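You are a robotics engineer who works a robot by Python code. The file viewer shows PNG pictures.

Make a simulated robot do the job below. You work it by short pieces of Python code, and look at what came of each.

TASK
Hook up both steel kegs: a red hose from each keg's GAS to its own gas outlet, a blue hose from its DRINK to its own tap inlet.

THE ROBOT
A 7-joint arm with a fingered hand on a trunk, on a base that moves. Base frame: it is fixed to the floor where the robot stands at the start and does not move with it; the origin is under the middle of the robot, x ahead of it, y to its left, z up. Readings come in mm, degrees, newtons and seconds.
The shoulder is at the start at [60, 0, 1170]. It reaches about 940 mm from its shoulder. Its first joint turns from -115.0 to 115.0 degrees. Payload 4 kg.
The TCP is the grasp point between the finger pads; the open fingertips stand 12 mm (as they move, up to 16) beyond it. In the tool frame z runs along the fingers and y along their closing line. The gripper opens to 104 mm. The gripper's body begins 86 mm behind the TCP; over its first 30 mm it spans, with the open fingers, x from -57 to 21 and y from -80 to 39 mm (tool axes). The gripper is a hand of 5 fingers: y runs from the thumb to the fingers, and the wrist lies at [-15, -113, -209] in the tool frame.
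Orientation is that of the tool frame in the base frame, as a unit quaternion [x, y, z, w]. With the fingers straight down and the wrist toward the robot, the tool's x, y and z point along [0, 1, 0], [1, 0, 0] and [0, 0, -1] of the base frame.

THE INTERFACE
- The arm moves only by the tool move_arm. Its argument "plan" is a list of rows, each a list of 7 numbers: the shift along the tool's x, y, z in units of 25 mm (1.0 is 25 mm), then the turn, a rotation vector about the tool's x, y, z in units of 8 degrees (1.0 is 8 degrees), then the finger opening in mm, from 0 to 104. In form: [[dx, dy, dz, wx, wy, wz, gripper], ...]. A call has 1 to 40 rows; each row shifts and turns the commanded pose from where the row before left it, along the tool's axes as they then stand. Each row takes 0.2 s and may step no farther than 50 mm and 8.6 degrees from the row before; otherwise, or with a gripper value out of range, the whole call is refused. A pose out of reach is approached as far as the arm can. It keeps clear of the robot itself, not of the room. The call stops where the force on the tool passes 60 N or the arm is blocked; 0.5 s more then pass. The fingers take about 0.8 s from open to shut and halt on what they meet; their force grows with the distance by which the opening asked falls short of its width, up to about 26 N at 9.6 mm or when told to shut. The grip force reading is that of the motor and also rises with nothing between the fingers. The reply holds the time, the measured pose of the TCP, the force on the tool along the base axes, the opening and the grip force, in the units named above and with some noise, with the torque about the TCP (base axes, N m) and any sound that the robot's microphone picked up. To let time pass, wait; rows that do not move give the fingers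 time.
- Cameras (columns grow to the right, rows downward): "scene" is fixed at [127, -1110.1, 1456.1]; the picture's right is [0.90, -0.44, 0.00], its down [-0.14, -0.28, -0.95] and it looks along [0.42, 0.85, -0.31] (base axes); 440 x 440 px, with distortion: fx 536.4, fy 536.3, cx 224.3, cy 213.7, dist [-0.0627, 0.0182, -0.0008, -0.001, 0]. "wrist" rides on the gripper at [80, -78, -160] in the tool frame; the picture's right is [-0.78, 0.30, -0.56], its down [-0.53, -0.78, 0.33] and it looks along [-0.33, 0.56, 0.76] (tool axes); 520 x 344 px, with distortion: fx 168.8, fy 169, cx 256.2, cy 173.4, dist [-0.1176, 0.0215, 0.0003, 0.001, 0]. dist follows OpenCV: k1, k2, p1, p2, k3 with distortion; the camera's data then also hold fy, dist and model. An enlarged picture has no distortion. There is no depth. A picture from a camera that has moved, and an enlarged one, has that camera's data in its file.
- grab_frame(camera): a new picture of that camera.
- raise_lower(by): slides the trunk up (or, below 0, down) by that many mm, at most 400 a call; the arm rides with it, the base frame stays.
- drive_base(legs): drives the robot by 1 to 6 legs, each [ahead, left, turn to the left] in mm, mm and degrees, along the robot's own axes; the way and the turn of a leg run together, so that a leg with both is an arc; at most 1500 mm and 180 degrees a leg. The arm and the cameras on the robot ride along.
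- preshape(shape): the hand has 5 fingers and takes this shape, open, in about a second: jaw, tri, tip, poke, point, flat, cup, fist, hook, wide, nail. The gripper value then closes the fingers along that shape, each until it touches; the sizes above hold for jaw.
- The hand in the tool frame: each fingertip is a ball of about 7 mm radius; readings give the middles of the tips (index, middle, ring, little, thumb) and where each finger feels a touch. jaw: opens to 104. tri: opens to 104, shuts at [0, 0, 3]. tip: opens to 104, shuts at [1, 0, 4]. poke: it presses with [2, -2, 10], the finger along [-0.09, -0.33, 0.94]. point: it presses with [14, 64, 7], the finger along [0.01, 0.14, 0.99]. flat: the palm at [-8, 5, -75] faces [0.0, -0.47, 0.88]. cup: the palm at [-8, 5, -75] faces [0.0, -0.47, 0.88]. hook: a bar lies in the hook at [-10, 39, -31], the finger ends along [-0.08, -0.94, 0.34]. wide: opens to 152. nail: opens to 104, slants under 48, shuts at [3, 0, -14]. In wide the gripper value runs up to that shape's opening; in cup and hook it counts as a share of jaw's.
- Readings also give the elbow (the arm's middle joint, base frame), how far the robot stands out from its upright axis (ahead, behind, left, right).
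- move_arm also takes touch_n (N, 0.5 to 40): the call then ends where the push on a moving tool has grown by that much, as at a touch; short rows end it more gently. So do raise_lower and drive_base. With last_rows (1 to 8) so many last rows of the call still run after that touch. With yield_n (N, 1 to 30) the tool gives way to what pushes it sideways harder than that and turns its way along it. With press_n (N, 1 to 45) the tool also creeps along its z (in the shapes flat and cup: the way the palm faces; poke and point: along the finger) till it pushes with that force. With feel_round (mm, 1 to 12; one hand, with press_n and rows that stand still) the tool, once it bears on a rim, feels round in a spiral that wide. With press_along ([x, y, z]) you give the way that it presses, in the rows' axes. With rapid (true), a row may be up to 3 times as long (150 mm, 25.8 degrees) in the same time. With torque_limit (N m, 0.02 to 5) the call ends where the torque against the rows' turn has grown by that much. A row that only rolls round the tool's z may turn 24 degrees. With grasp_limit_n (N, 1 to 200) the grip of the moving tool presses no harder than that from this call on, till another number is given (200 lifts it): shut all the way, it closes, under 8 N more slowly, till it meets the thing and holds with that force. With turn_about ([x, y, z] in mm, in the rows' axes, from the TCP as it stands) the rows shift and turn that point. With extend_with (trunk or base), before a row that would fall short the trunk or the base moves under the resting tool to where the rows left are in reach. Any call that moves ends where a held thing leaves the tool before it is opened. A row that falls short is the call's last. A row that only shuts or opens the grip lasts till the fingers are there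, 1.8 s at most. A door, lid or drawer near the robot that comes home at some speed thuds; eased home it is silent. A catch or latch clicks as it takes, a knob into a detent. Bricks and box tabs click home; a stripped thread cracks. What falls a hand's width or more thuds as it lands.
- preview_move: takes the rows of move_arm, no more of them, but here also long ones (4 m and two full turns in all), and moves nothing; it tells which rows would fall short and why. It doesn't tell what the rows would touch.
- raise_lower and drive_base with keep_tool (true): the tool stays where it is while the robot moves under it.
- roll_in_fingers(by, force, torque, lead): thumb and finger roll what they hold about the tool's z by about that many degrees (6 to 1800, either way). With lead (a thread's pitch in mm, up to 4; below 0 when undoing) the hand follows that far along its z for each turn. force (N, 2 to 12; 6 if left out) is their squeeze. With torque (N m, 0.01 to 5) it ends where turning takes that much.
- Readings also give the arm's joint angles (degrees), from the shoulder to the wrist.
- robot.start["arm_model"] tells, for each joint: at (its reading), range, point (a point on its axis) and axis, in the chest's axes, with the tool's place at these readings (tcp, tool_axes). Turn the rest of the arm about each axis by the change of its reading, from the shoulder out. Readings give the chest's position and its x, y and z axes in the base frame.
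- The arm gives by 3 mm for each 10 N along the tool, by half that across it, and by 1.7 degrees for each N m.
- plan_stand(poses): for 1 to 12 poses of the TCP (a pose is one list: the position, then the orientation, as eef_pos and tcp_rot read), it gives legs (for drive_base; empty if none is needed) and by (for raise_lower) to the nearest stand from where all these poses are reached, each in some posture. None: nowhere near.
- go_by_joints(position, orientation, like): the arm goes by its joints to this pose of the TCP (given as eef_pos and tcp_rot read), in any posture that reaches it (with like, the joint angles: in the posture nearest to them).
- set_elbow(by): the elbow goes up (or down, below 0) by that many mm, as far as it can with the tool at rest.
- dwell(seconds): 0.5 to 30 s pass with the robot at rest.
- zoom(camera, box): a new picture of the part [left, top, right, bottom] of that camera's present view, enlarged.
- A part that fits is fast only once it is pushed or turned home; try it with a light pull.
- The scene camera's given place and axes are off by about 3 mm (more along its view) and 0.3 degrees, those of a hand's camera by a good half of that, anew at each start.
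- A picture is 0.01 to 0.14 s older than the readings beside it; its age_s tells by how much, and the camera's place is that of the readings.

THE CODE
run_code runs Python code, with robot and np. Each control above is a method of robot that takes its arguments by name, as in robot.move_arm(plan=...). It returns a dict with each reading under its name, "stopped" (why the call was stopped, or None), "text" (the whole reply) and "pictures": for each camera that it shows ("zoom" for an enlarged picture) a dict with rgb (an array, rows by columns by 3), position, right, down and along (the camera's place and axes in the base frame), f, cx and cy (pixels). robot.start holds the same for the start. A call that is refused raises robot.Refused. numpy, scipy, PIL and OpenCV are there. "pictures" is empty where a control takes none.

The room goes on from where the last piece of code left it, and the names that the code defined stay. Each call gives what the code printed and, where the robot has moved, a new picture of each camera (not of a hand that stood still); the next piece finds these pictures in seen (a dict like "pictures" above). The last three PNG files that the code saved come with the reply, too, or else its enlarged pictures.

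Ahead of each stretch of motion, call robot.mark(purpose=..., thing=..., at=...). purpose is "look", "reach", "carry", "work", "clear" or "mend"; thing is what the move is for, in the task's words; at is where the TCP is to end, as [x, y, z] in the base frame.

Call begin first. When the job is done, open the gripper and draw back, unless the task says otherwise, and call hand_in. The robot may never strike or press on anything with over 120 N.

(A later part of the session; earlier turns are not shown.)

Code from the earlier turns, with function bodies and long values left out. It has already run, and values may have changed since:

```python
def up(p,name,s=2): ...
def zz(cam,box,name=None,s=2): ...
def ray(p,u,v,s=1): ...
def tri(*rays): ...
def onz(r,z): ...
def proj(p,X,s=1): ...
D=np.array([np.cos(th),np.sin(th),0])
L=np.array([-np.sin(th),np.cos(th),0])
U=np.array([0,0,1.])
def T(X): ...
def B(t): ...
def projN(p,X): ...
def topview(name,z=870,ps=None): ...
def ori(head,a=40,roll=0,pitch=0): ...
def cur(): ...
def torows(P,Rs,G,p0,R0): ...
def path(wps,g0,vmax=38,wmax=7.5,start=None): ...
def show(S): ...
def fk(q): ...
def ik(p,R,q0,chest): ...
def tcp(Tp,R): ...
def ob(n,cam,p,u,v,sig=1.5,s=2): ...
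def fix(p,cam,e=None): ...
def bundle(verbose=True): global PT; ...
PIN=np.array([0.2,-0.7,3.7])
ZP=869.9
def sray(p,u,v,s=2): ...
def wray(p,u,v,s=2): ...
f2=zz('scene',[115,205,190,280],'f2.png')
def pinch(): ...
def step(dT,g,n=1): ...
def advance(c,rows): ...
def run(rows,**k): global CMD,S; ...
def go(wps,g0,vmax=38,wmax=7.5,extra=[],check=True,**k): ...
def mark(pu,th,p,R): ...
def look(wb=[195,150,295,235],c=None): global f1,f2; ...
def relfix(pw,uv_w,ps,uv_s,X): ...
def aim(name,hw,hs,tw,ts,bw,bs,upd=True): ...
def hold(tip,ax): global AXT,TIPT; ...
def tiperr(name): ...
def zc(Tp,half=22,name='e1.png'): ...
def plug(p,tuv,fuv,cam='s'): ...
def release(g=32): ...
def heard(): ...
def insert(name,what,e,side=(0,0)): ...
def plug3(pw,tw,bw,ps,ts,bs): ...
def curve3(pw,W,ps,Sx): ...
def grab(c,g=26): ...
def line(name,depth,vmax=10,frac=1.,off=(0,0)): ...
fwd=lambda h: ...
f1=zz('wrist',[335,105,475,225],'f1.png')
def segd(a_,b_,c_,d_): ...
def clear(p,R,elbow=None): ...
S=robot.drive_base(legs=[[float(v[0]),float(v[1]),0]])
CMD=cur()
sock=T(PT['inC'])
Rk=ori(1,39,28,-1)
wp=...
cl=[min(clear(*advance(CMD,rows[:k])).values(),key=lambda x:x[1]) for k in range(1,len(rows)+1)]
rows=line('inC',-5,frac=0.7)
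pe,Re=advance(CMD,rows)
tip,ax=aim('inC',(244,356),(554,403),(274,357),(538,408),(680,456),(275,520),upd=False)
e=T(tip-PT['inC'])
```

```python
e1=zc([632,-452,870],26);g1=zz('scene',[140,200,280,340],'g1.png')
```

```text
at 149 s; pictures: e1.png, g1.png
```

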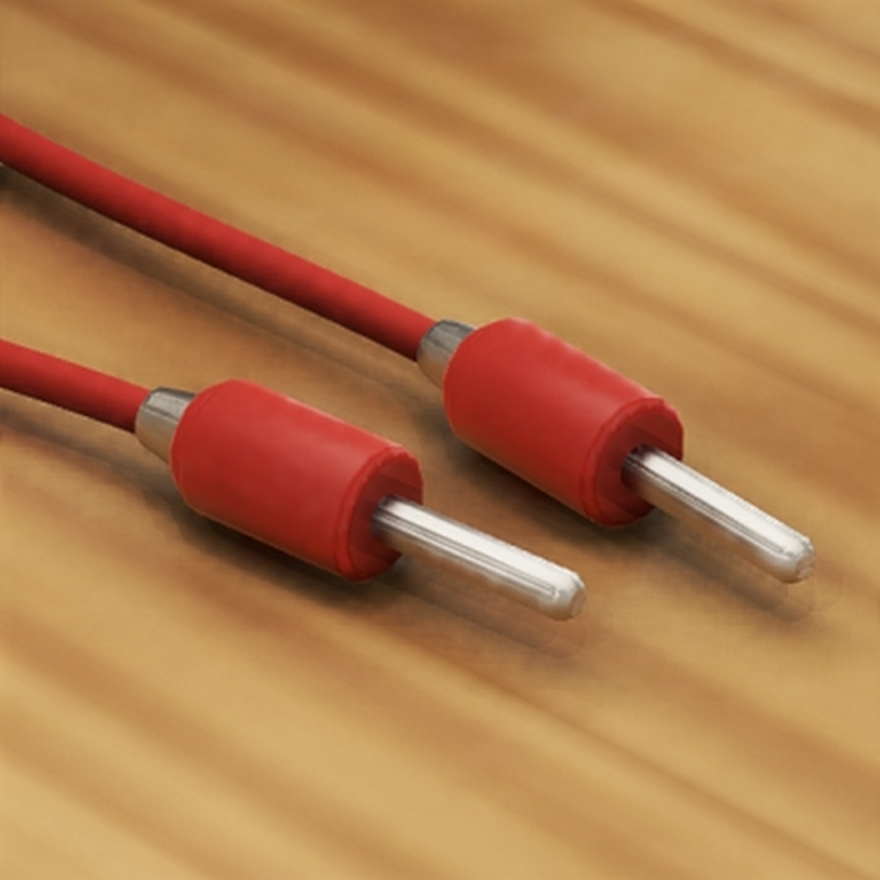

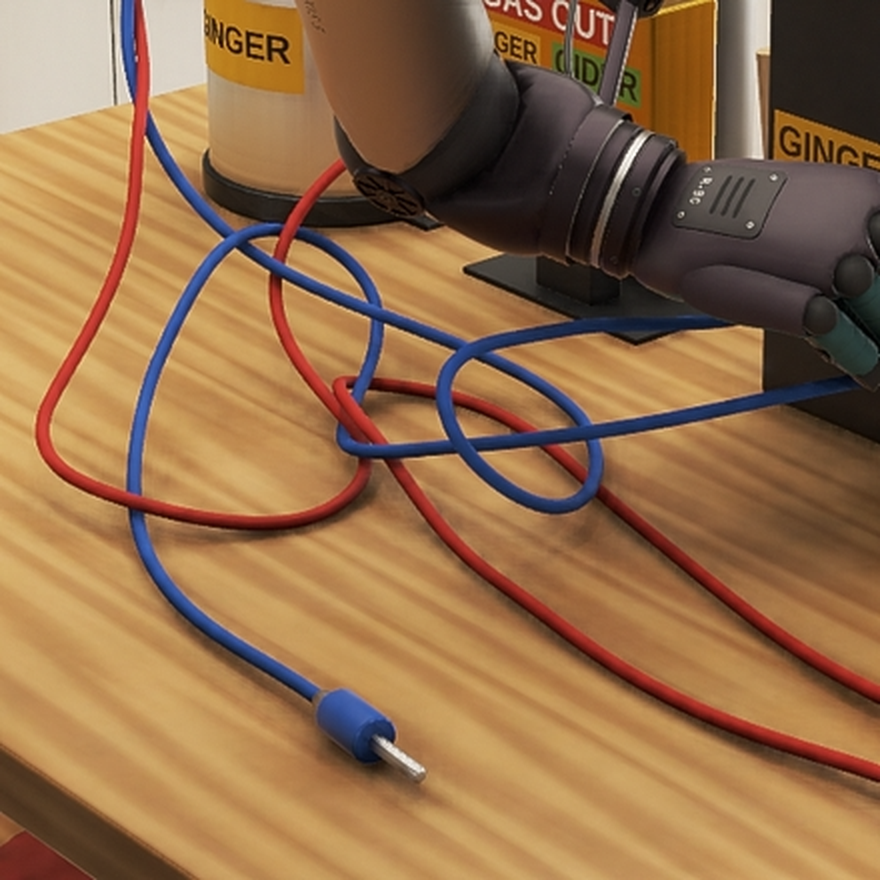

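```python
c,hd=plug(e1,(562,594),(147,414));cb,hb=plug(e1,(792,557),(429,346))
c=c-1.5*fwd(hd);R=ori(hd+1,38)
p=pinch();Rr=CMD[1]
wp=[(p+[-26,9,20],Rr,30),(p+[-90,0,45],ori(-8,38,20),28),([620,-390,965],ori(-60,38,4),27),(c+[-4,0,32],R,26),(c+[0,0,13],R,25)]
rows=path([(tcp(p_,R_),R_,g) for p_,R_,g in wp],30,32,7,start=CMD)
cl=[min(clear(*advance(CMD,rows[:k])).values(),key=lambda x:x[1]) for k in range(1,len(rows)+1)];print(cl)
if min(x[1] for x in cl)>=20:
    release(30)
    mark('reach','second red hose, first plug',c,R)
    go(wp,30,vmax=32,wmax=7)
    look([195,160,295,245])
```

```text
len 64.3 head -84.7 [ 609.4 -444.7  869.9]
len 65.2 head -95.6 [ 645.5 -457.5  869.9]
[('spC', 33), ('spC', 36), ('spC', 55), ('spG', 72), ('spG', 70), ('spG', 66), ('spG', 64), ('spG', 65), ('spG', 69), ('spC', 78), ('spC', 71), ('spC', 69), ('spG', 68), ('spC', 63), ('spC', 43), ('spC', 28), ('spC', 23), ('spC', 23)]
stop None | T [ 798.2 -281.6  930.2] F(T) [0.3 0.2 0.1] tq [0.01, 0.04, 0.01] w 28.7 gf 0.0 
  q [-11.0, 72.5, 26.1, 75.0, 66.5, -82.5, -7.2] elbow [ 474.5 -243.7 1281.6] chest z 1174.0 {}
  pinch [ 800.6 -282.3  927.4] meas-cmd [2.6 1.4 0.4] [ 0.1 -0.1  0.3]
stop None | T [ 608.1 -439.9  885.6] F(T) [-0.5  0.9 -0.6] tq [0.02, 0.03, -0.03] w 23.6 gf 0.0 
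  q [10.3, 74.9, 33.7, 66.9, 113.5, -97.0, 30.2] elbow [ 445.5 -362.4 1267. ] chest z 1174.4 {}
  pinch [ 609.  -442.2  882.8] meas-cmd [-0.2  1.  -0.1] [-0.1  0.1 -0. ]
at 156 s; pictures: scene, wrist, f1.png, f2.png
```

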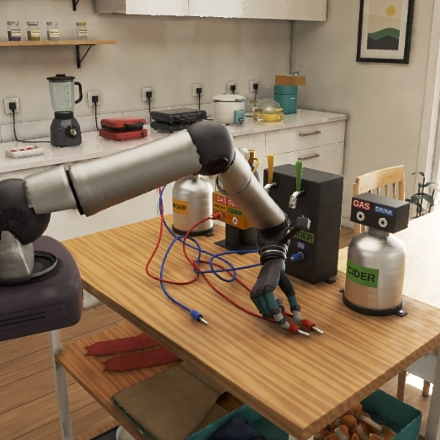

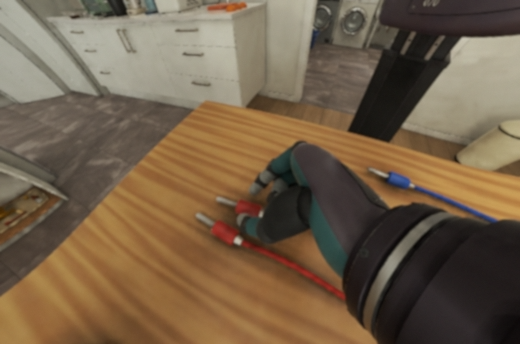

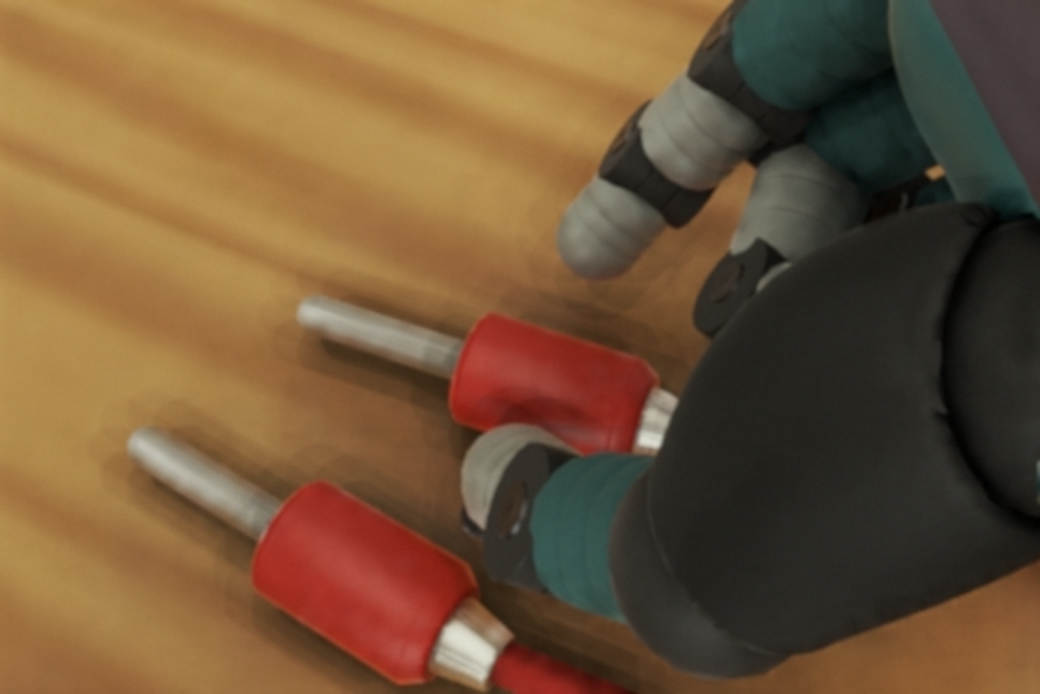

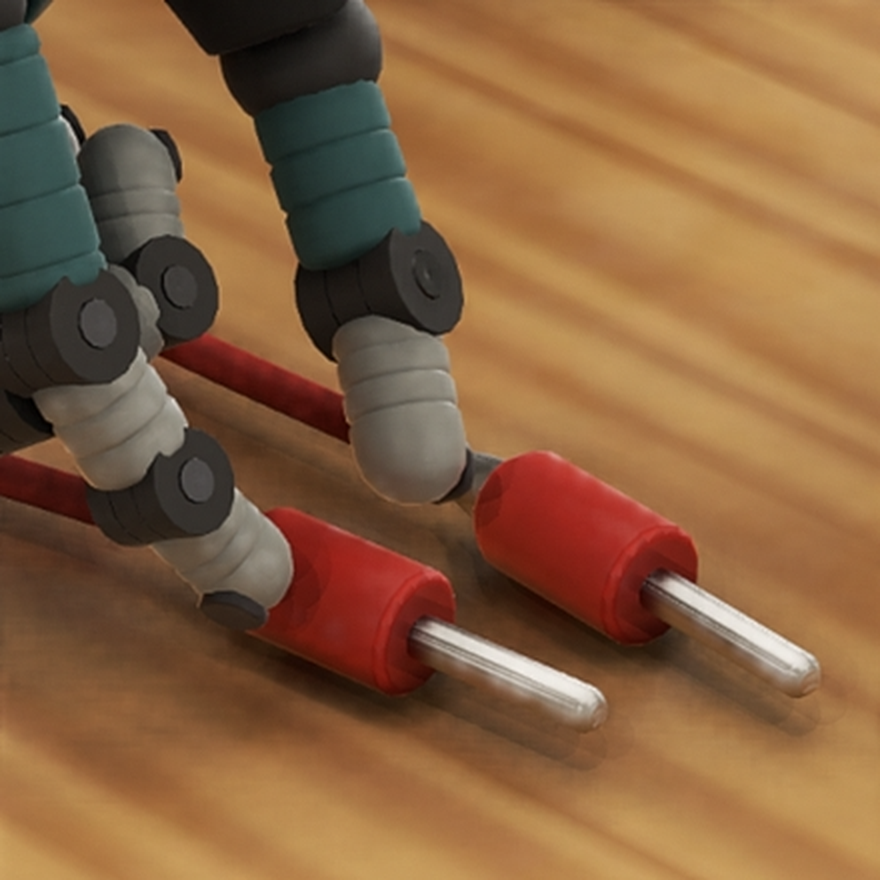

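```python
c,hd,pt=plug3(f1,(315,315),(662,420),f2,(583,706),(420,640))
cb,hb,ptb=plug3(f1,(147,447),(502,666),f2,(797,673),(470,480))
def grab(c,g=24,n=3):
    d=np.array(c)+[0,0,0.4]-pinch()
    w=np.array([1,2,2,1.])[:n+1];w/=w.sum()
    run(sum([step(d*k,g) for k in w],[])+[[0,0,0,0,0,0,g],[0,0,0,0,0,0,15]]+[[0,0,0,0,0,0,0]]*2)
    return 9<S['gripper_width']<16 and S['gripper_force']>20
cg=c-1.5*fwd(hd);cg[2]=ZP
if abs(c[2]-ZP)<2 and grab(cg):
    sock=T(PT['gasC']);Rk=ori(0,38,0,-2)
    wp=[(cg+[-6,2,22],ori(hd+7,38),0),([625,-395,955],ori(-50,38),0),([675,-280,1005],ori(-8,38),0),([695,-135,1010],ori(14,38),0),(sock+[-105,-8,18],ori(7,38,0,-1),0),(sock-[60,0,0],Rk,0)]
    rows=path([(tcp(p_,R_),R_,g) for p_,R_,g in wp],0,28,6.5,start=CMD)
    cl=[min(clear(*advance(CMD,rows[:k])).values(),key=lambda x:x[1]) for k in range(1,len(rows)+1)];print(cl,clear(tcp(sock-[13,0,0],Rk),Rk))
    if min(x[1] for x in cl)>=20:
        mark('carry','red hose plug to the CIDER gas outlet',sock-[60,0,0],Rk)
        go(wp,0,vmax=28,wmax=6.5)
g1=zz('scene',[150,190,340,360],'g1.png');look()
```

```text
tip [ 611.4 -486.   871.2] [0.4, 0.4] len 26.1 head -84.8 pitch 1.6 centre [ 607.6 -444.2  870. ]
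tip [ 640.5 -498.7  870.3] [0.4, 0.4] len 63.7 head -96.6 pitch 0.4 centre [ 645.3 -457.   870. ]
stop None | T [ 606.3 -439.4  874.1] F(T) [-0.  -0.4  2.8] tq [0.01, 0.01, 0.02] w 13.2 gf 25.7 
  q [10.2, 76.2, 33.3, 66.6, 113.1, -96.2, 30.7] elbow [ 446.9 -364.3 1257.7] chest z 1174.4 {'touch': [[-0.1, 9.0, 3.5], None, None, None, [-1.4, -9.1, 2.8]]}
  pinch [ 607.3 -441.8  871.3] meas-cmd [-0.4  1.9  0.9] [-0.1  0.1 -0. ]
[('spC', 35), ('spC', 48), ('spC', 65), ('spC', 82), ('spC', 90), ('spC', 89), ('spC', 92), ('spC', 97), ('spC', 105), ('hC', 114), ('hG', 116), ('hG', 116), ('hG', 118), ('spC', 117), ('spC', 112), ('spC', 112), ('spG', 103), ('spG', 93), ('spG', 90), ('spG', 95), ('spG', 106), ('spG', 118), ('gauge', 106), ('gauge', 83), ('gauge', 70)] {'wrist': ('gauge', 71), 'cam': ('gauge', 29), 'brk': ('gauge', 45), 'back': ('gauge', 52)}
stop stopped in row 25: the held thing left the tool; the commanded pose is now the measured one | T [715.5 -44.6 978.9] F(T) [-0.6 -0.   0.1] tq [0.02, 0.02, 0.04] w 0.2 gf 12.9 
  q [-18.3, 61.1, 45.3, 86.4, 82.9, -81.0, 0.9] elbow [ 445.5 -204.5 1342. ] chest z 1173.7 {}
  pinch [717.8 -43.7 976.1] meas-cmd [0. 0. 0.] [0. 0. 0.]
at 164 s; pictures: scene, wrist, g1.png, f1.png, f2.png
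```

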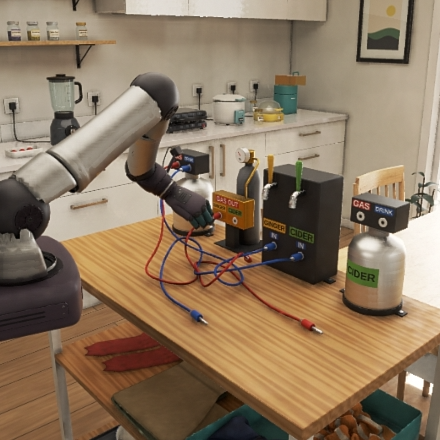

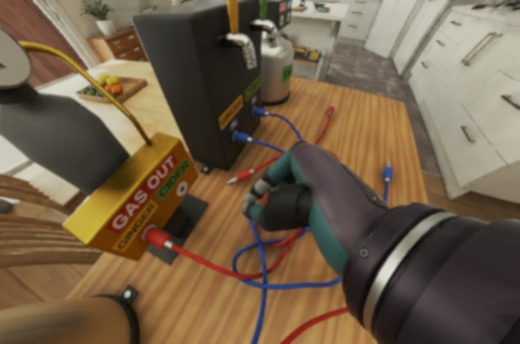

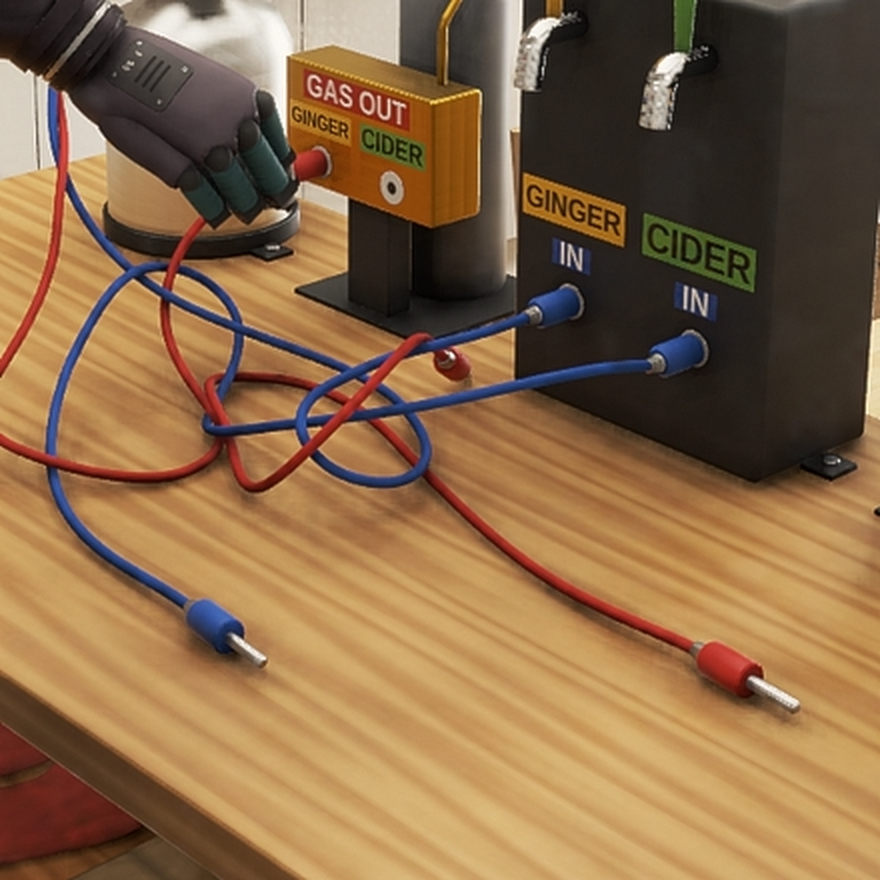

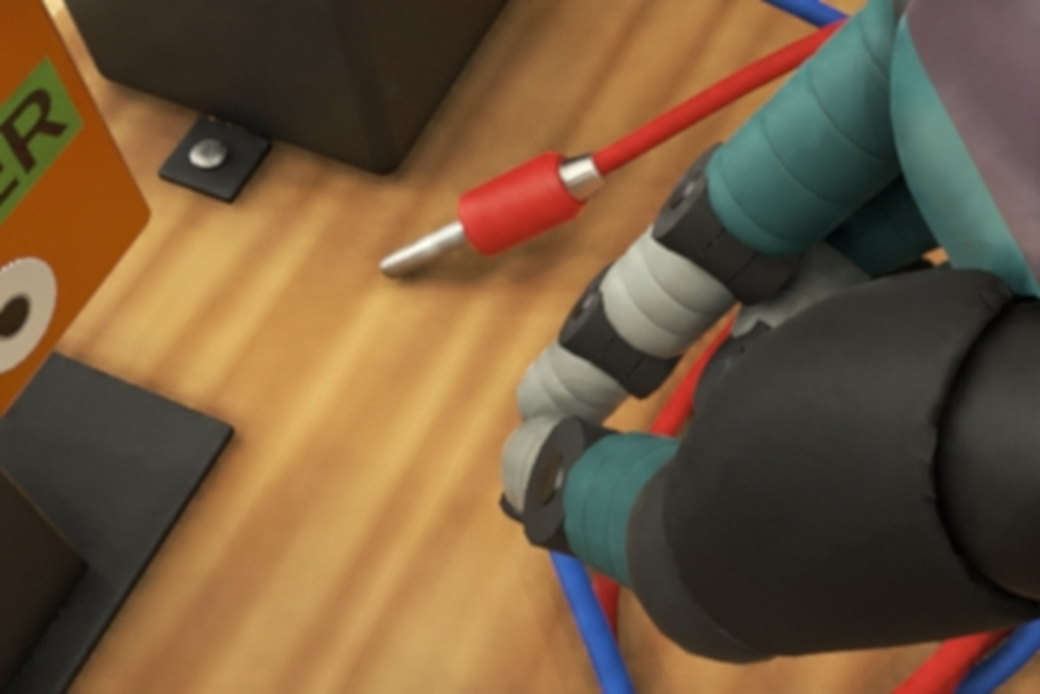

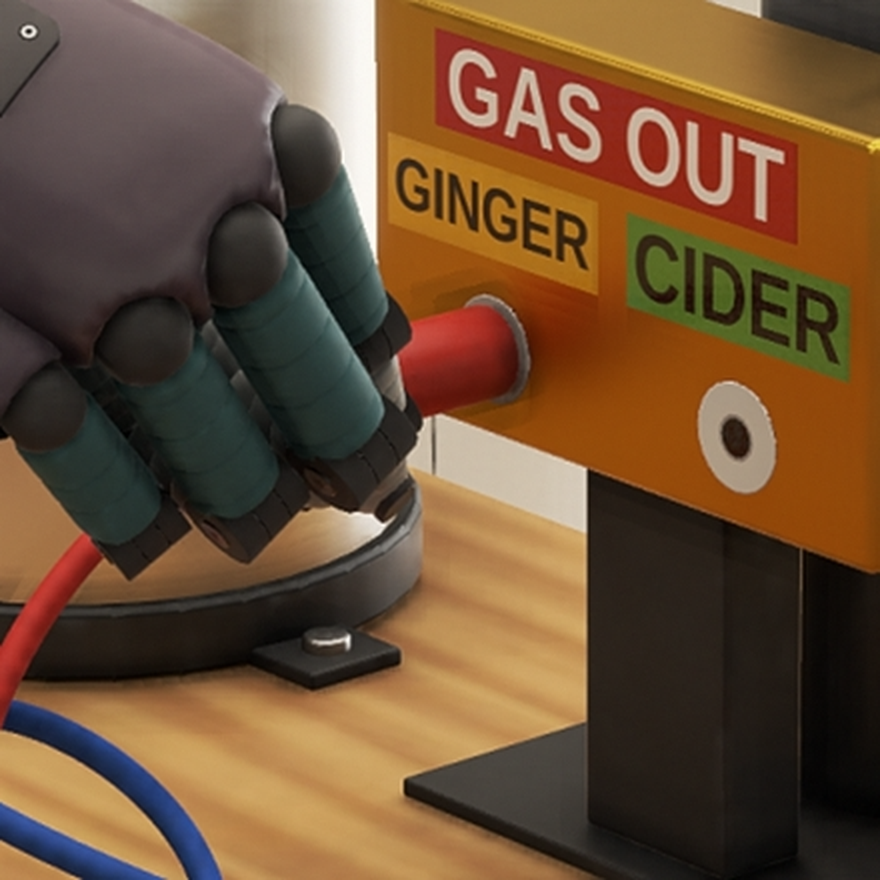

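```python
e1=zz('scene',[222,238,272,288],'e1.png');f3=zz('wrist',[215,120,315,200],'f3.png');topview('top.png')
```

```text
at 164 s; pictures: e1.png, f3.png, top.png
```

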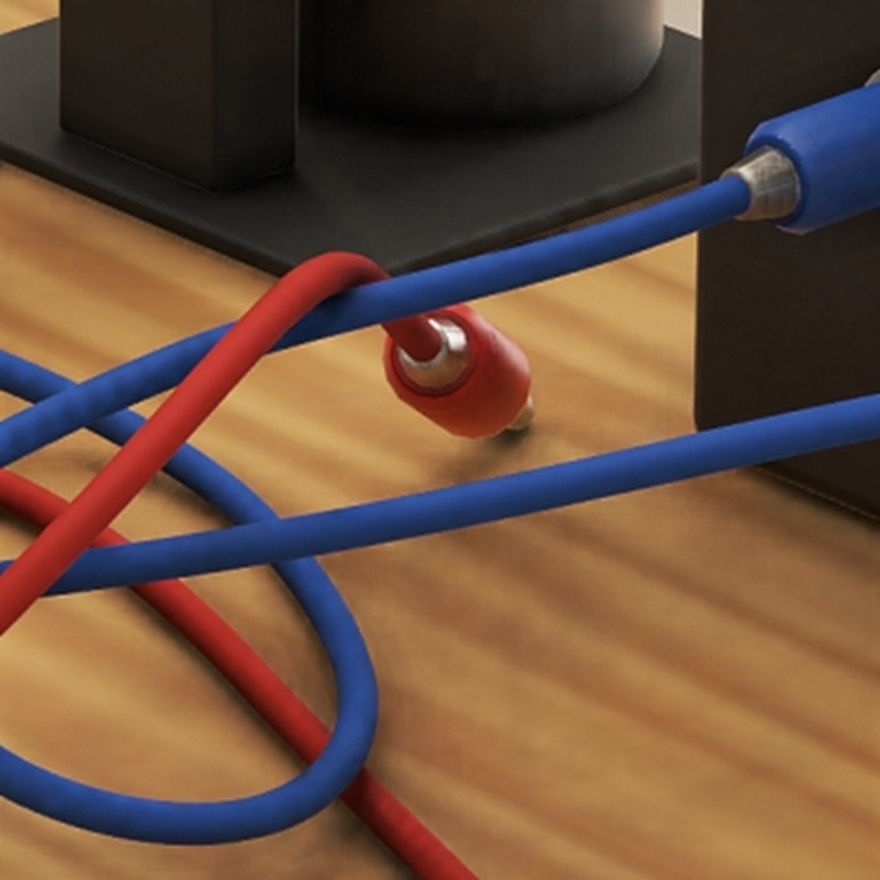

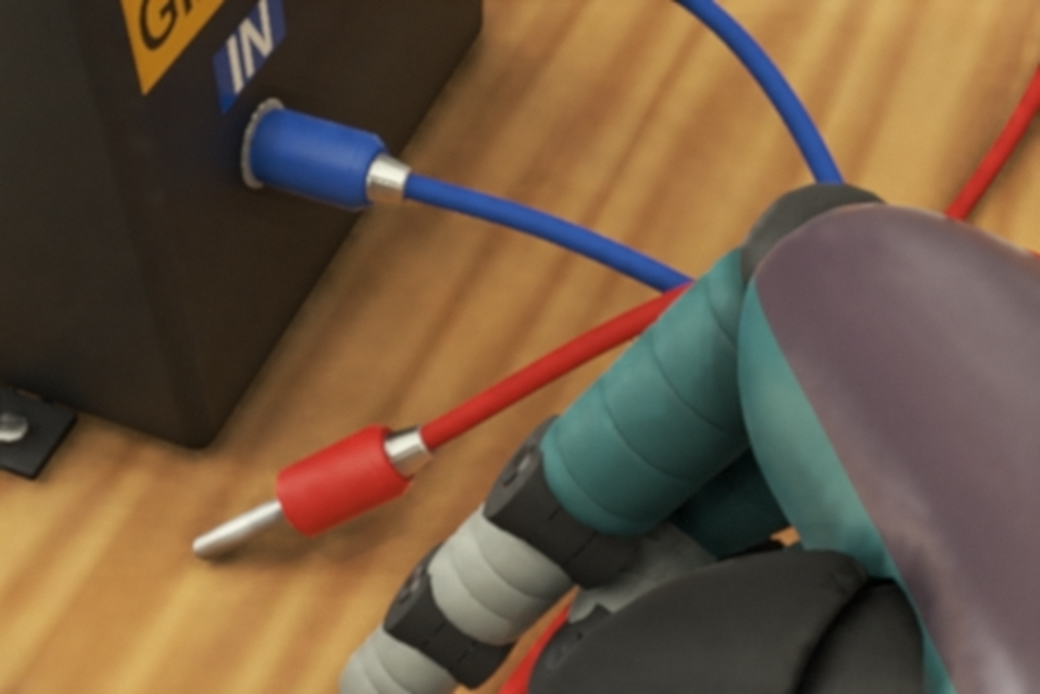

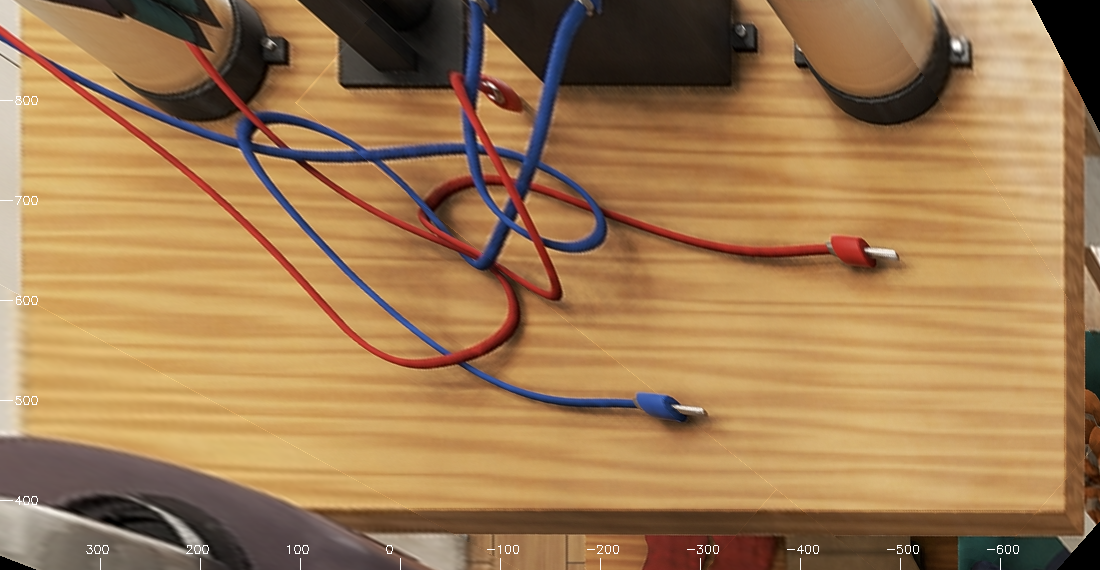

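```python
t,e=tri(wray(f3,203,548),sray(e1,520,414));fe,e2_=tri(wray(f3,423,440),sray(e1,424,341));print(T(t),e,T(fe),e2_)
ax=T(t-fe);print(np.linalg.norm(ax));ax/=np.linalg.norm(ax);hd=np.degrees(np.arctan2(ax[1],ax[0]));pt=np.degrees(np.arcsin(ax[2]));c=T(fe)+24*ax;print(hd,pt,c)
print('red');curve3(f3,[(423,440),(550,365),(690,290)],e1,[(395,305),(372,277),(340,266),(305,283)])
print('blue');curve3(f3,[(405,186),(550,228),(690,283)],e1,[(735,196),(600,247),(450,287),(330,312)])
f4=zz('wrist',[228,165,262,192],'f4.png');e2=zz('scene',[238,250,256,268],'e2.png')
```

```text
[ 807.1 -117.1  862.9] [0.4, 0.4] [ 759.4 -144.4  897.2] [0.4, 0.4]
64.7890997955447
29.762425015107567 -32.001778292241966 [ 777.1 -134.3  884.5]
red
(395, 305) [ 757.3 -140.4  902.6] [0.1, 0.1]
(372, 277) [ 745.4 -147.8  912.8] [0.0, 0.0]
(340, 266) [ 711.  -177.3  933. ] [0.1, 0.1]
(305, 283) [ 708.8 -175.7  932.1] [2.9, 2.9]
blue
(735, 196) [ 781.8 -188.2  928.4] [0.1, 0.1]
(600, 247) [ 753.  -188.6  928. ] [0.1, 0.1]
(450, 287) [ 725.2 -185.5  928.3] [0.1, 0.1]
(330, 312) [ 709.7 -180.4  929. ] [3.2, 3.2]
at 164 s; pictures: f4.png, e2.png
```

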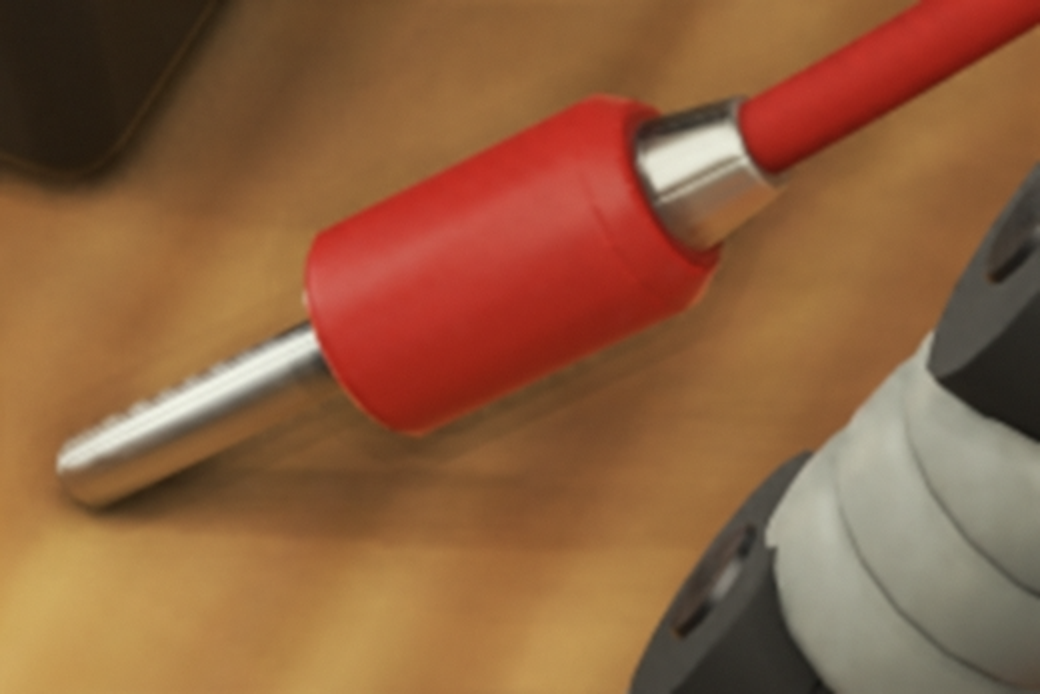

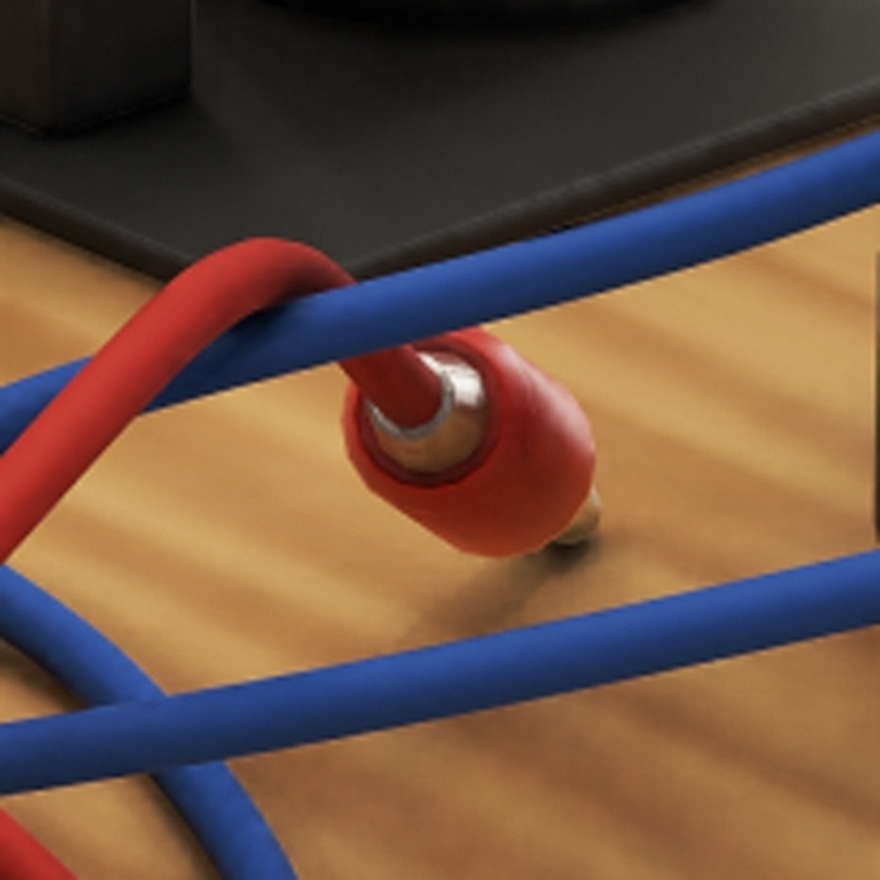

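```python
CH=[[(1,21,4,7),(3,33,-12,9),(6,47,-36,9.5),(10,49,-80,11)],[(-9,-4,-47,7),(-10,12,-29,8.5),(-10,44,-27,9.5),(-10,50,-75,11)],[(-25,-7,-55,7),(-26,9,-36,8.5),(-27,43,-33,9.5),(-28,47,-76,11)],[(-36,-8,-62,7),(-39,7,-44,8),(-43,39,-42,9),(-45,43,-82,11)],[(0,-22,3,8),(0,-27,-22,10.5),(0,-31,-55,12),(0,-42,-90,18)]]
def dens(ch,n=5):
    A=np.array(ch,float);return np.concatenate([A[i]+(A[i+1]-A[i])*np.linspace(0,1,n)[:,None] for i in range(len(A)-1)])
HS=np.concatenate([dens(c_) for c_ in CH]+[dens([(10,49,-80,11),(8,-40,-130,18),(-15,-71,-153,40),(-15,-113,-209,43)]),dens([(-45,43,-82,11),(-40,-40,-130,18)]),dens([(25,-85,-170,8),(85,-86,-171,24)])])
MT=np.array([D,L,U])
def handclear(c,R,obst):
    P=(tcp(c,R)+R.apply(HS[:,:3]))@MT.T;r=HS[:,3];o={}
    for k,ch in obst.items():
        Q=dens(ch,12);o[k]=int(round((np.linalg.norm(P[:,None]-Q[None,:,:3],axis=2)-r[:,None]-Q[None,:,3]).min()))
    for k,(lo,hi) in {'box':([819,-328,860],[930,-145,1140]),'gas':([819,-68,935],[865,66,1012])}.items(): o[k]=int(round((np.linalg.norm(P-np.clip(P,lo,hi),axis=1)-r).min()))
    o['table']=int(round((P[:,2]-r).min()-861));return o
OB={'inG':[(819,-188,929,10),(791,-188,929,10),(782,-188,928,4),(725,-185,928,3),(700,-178,928,3),(650,-150,925,3)],'own':[(759,-144,897,4),(738,-157,917,3),(711,-177,933,3),(660,-190,920,3)],'spG':[(777,-189,1066,10),(779,-189,1108,10)],'gasG':[(819,33,958,10),(791,33,958,10),(780,33,958,4),(730,30,945,3),(690,10,905,3)]}
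for a_ in (28,36,44):
    for ro in (0,15,30,45,60): print(a_,ro,handclear(c,ori(hd,a_,ro,pt),OB))
```

```text
28 0 {'inG': -10, 'own': 10, 'spG': 58, 'gasG': 71, 'box': -7, 'gas': 17, 'table': 16}
28 15 {'inG': -2, 'own': 10, 'spG': 66, 'gasG': 38, 'box': -1, 'gas': 16, 'table': 11}
28 30 {'inG': 8, 'own': 11, 'spG': 68, 'gasG': 19, 'box': 5, 'gas': 42, 'table': 7}
28 45 {'inG': 20, 'own': 11, 'spG': 76, 'gasG': 6, 'box': 15, 'gas': 39, 'table': 3}
28 60 {'inG': 32, 'own': 11, 'spG': 90, 'gasG': 14, 'box': 21, 'gas': 40, 'table': 0}
36 0 {'inG': -12, 'own': 3, 'spG': 64, 'gasG': 87, 'box': 3, 'gas': 33, 'table': 16}
36 15 {'inG': -5, 'own': 3, 'spG': 72, 'gasG': 57, 'box': 6, 'gas': 40, 'table': 11}
36 30 {'inG': 5, 'own': 3, 'spG': 71, 'gasG': 34, 'box': 9, 'gas': 55, 'table': 7}
36 45 {'inG': 15, 'own': 4, 'spG': 76, 'gasG': 19, 'box': 16, 'gas': 50, 'table': 3}
36 60 {'inG': 23, 'own': 4, 'spG': 86, 'gasG': 18, 'box': 21, 'gas': 49, 'table': 0}
44 0 {'inG': -10, 'own': -3, 'spG': 61, 'gasG': 102, 'box': 11, 'gas': 51, 'table': 16}
44 15 {'inG': -9, 'own': -3, 'spG': 70, 'gasG': 77, 'box': 11, 'gas': 63, 'table': 11}
44 30 {'inG': -3, 'own': -4, 'spG': 75, 'gasG': 50, 'box': 13, 'gas': 69, 'table': 7}
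44 45 {'inG': 6, 'own': -3, 'spG': 78, 'gasG': 37, 'box': 17, 'gas': 62, 'table': 3}
44 60 {'inG': 15, 'own': -3, 'spG': 83, 'gasG': 30, 'box': 21, 'gas': 57, 'table': 0}
at 164 s; pictures: none, as the robot has not moved
```

```python
R=ori(hd,34,34,pt);upv=lambda R,a_:T(R.apply([np.sin(np.radians(a_)),0,-np.cos(np.radians(a_))]))
u_=upv(R,34)*0.6+T(R.apply([0,0,-1]))*0.4;print(u_)
wp=[(c+u_*45+[-15,0,8],ori(hd-8,34,25,pt+10),28),(c+u_*20,R,28),(c+u_*3,R,27)]
rows=path([(tcp(p_,R_),R_,g) for p_,R_,g in wp],10,20,6,start=CMD)
for k in range(2,len(rows)+1,1):
    p_,R_=advance(CMD,rows[:k]);o=handclear(T(p_+R_.apply(PIN)),R_,OB);print(min(o.items(),key=lambda x:x[1]),end=' ')
mark('mend','fallen red hose plug',c,R)
go(wp,10,vmax=20,wmax=6)
look([195,160,295,245])
```

```text
[-0.1  0.6  0.8]
('gasG', 59) ('inG', 63) ('inG', 59) ('own', 53) ('own', 45) ('own', 38) ('own', 32) ('own', 29) ('box', 21) ('box', 15) ('box', 11) ('own', 8) stop None | T [ 778.3 -129.1  890.3] F(T) [ 0.  -0.2  0.3] tq [0.0, 0.01, 0.0] w 26.4 gf 0.0 
  q [-21.2, 71.8, 28.0, 76.7, 66.6, -73.4, -46.7] elbow [ 467.8 -183.1 1281. ] chest z 1174.1 {}
  pinch [ 779.2 -129.9  886.7] meas-cmd [ 2.3  2.7 -0.1] [ 0.1 -0.2  0.4]
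at 167 s; pictures: scene, wrist, f1.png, f2.png
```

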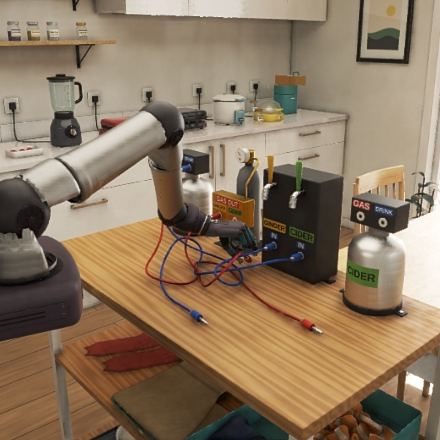

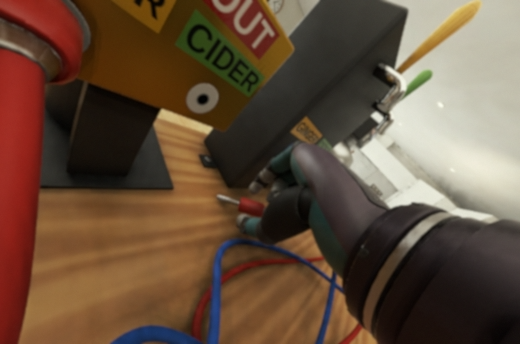

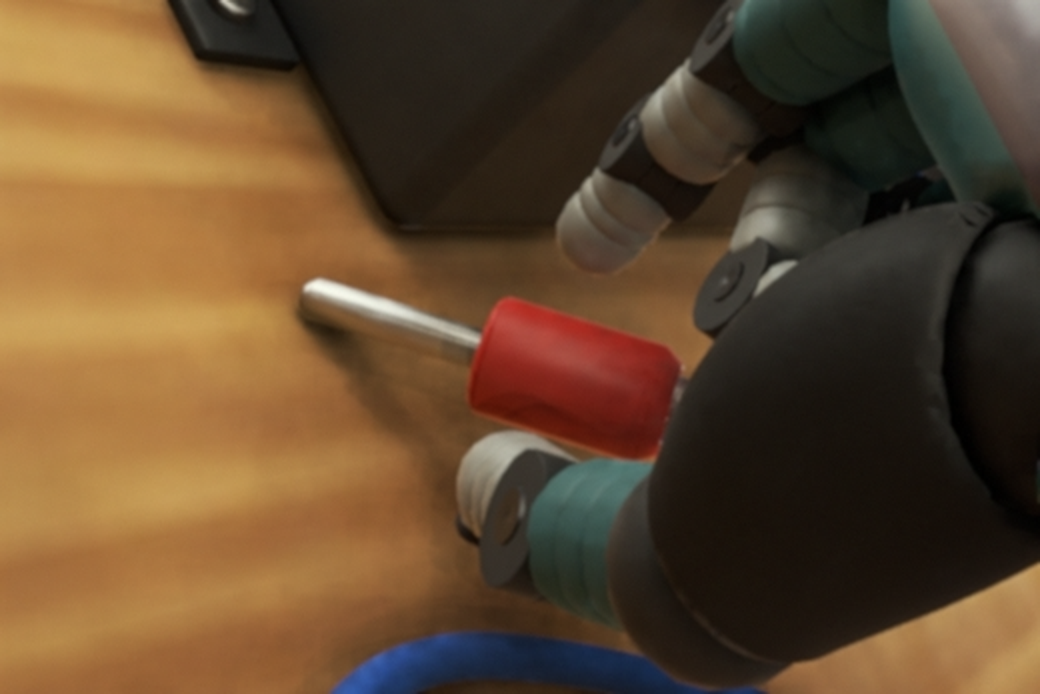

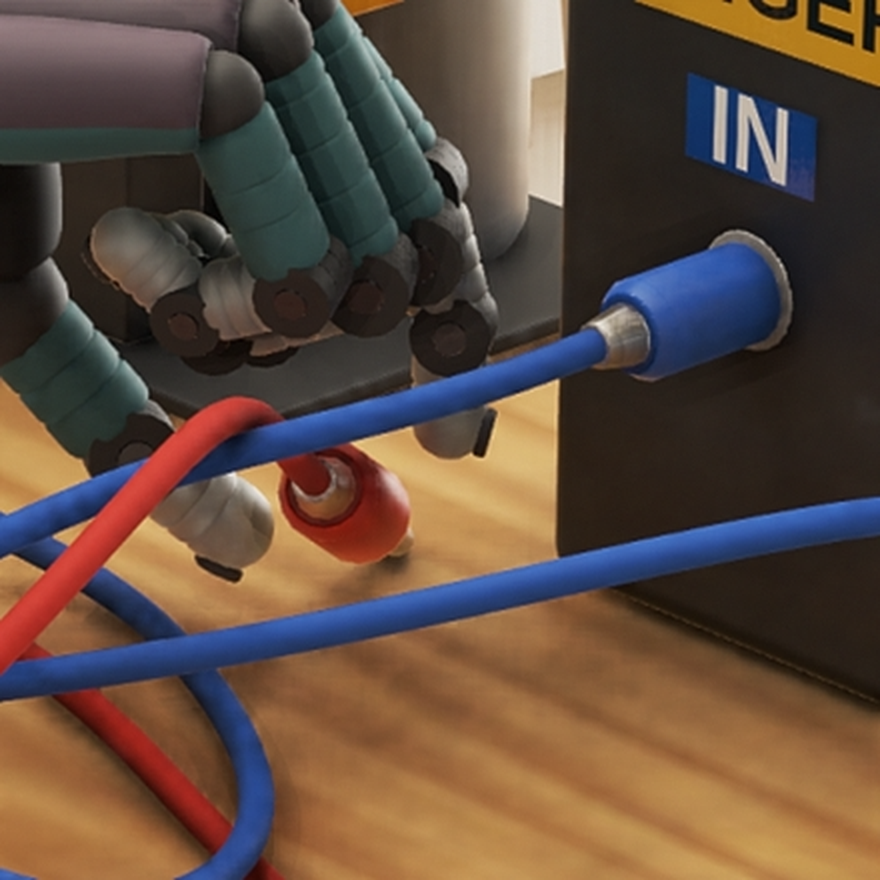

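```python
X,e=tri(wray(f1,577,378),sray(f2,346,503));print(T(X),e,c,pinch())
p_,R_=cur();print([proj(fix(f2,'s'),p_+R_.apply(S['fingertips'][i]),2) for i in (0,4)])
cg=(T(X)+c)/2
d=cg-pinch()
run(step(d*0.5,27)*2+[[0,0,0,0,0,0,27],[0,0,0,0,0,0,20],[0,0,0,0,0,0,14]]+[[0,0,0,0,0,0,0]]*2)
print(S['fingertips']);look([195,160,295,245])
```

```text
[ 775.7 -135.4  885.1] [0.2, 0.2] [ 777.1 -134.3  884.5] [ 779.2 -129.9  886.7]
[array([450.5, 431.3]), array([226.3, 530.8])]
stop None | T [ 776.2 -133.5  888.9] F(T) [ 0.3 -0.3  0.8] tq [0.03, -0.04, 0.01] w 14.1 gf 11.9 
  q [-20.7, 71.7, 27.7, 77.6, 66.2, -73.2, -45.9] elbow [ 469.9 -185.1 1281.9] chest z 1174.1 {'touch': [[-0.3, 9.3, 4.3], None, None, None, [0.3, -7.1, 3.2]]}
  pinch [ 777.1 -134.3  885.3] meas-cmd [3.  3.3 0.4] [ 0.2 -0.2  0.5]
[[0.5, 13.2, 2.9], [-7.5, -3.0, -58.4], [-25.1, -5.7, -64.4], [-36.9, -6.4, -70.1], [-0.1, -13.7, 2.8]]
at 170 s; pictures: scene, wrist, f1.png, f2.png
```

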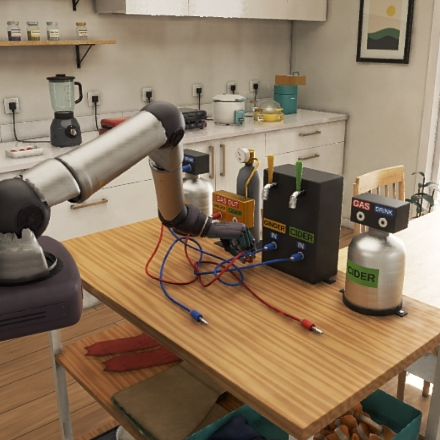

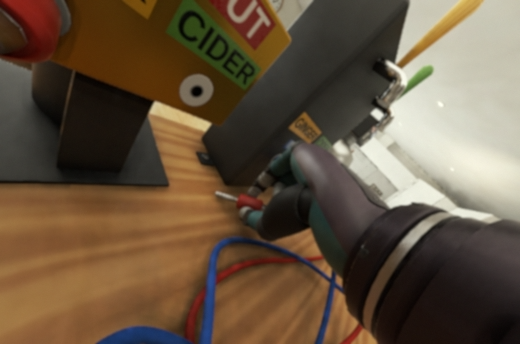

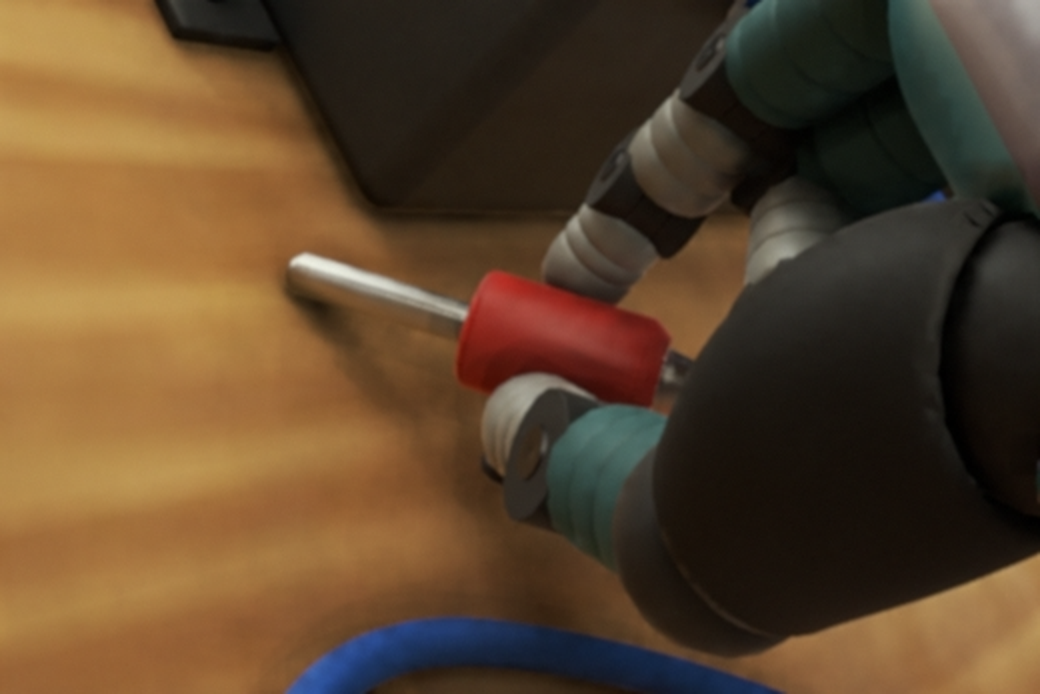

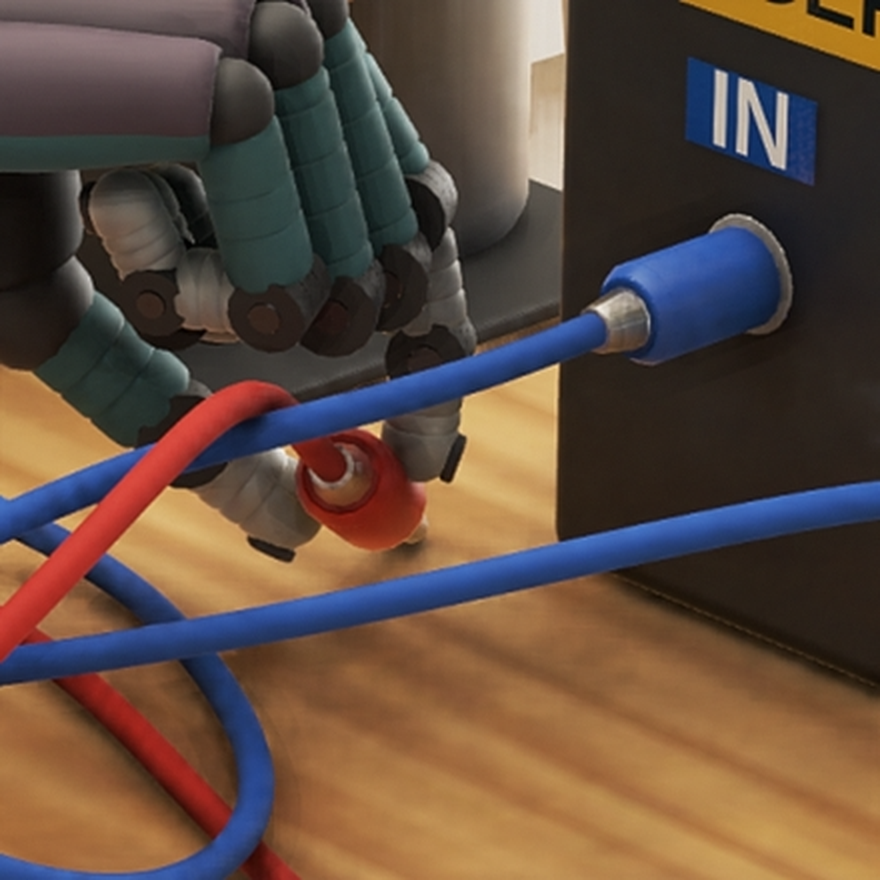

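```python
run([[0,0,0,0,0,0,0]]*2,grasp_limit_n=26)
if S['gripper_force']<20:
    run([[0,0,0,0,0,0,26]]*2+[[0,0,0,0,0,0,15]]+[[0,0,0,0,0,0,0]]*2,grasp_limit_n=200)
print(S['fingertips']);look([195,160,295,245])
```

```text
stop None | T [ 776.1 -133.7  888.9] F(T) [-0.6 -0.5  1.4] tq [0.04, -0.04, 0.0] w 15.8 gf 11.1 
  q [-20.7, 71.7, 27.7, 77.6, 66.2, -73.2, -45.9] elbow [ 468.  -184.5 1284.3] chest z 1174.1 {'touch': [[0.8, 9.8, 3.9], None, None, None, [-0.1, -8.3, 3.3]]}
  pinch [ 777.  -134.5  885.3] meas-cmd [3.  3.1 0.4] [ 0.2 -0.2  0.5]
stop None | T [ 776.2 -133.5  888.9] F(T) [-0.5 -0.8  0.4] tq [0.06, 0.04, 0.0] w 14.3 gf 25.5 
  q [-20.7, 71.6, 27.7, 77.6, 66.2, -73.2, -45.9] elbow [ 468.  -184.5 1284.3] chest z 1174.1 {'touch': [[0.9, 8.7, 2.8], None, None, None, [-1.1, -9.4, 2.9]]}
  pinch [ 777.1 -134.3  885.3] meas-cmd [3.  3.3 0.4] [ 0.2 -0.2  0.5]
[[1.6, 11.1, 2.8], [-9.3, -2.6, -56.9], [-25.3, -5.7, -64.4], [-36.2, -7.0, -69.0], [-1.3, -12.7, 2.4]]
at 174 s; pictures: scene, wrist, f1.png, f2.png
```

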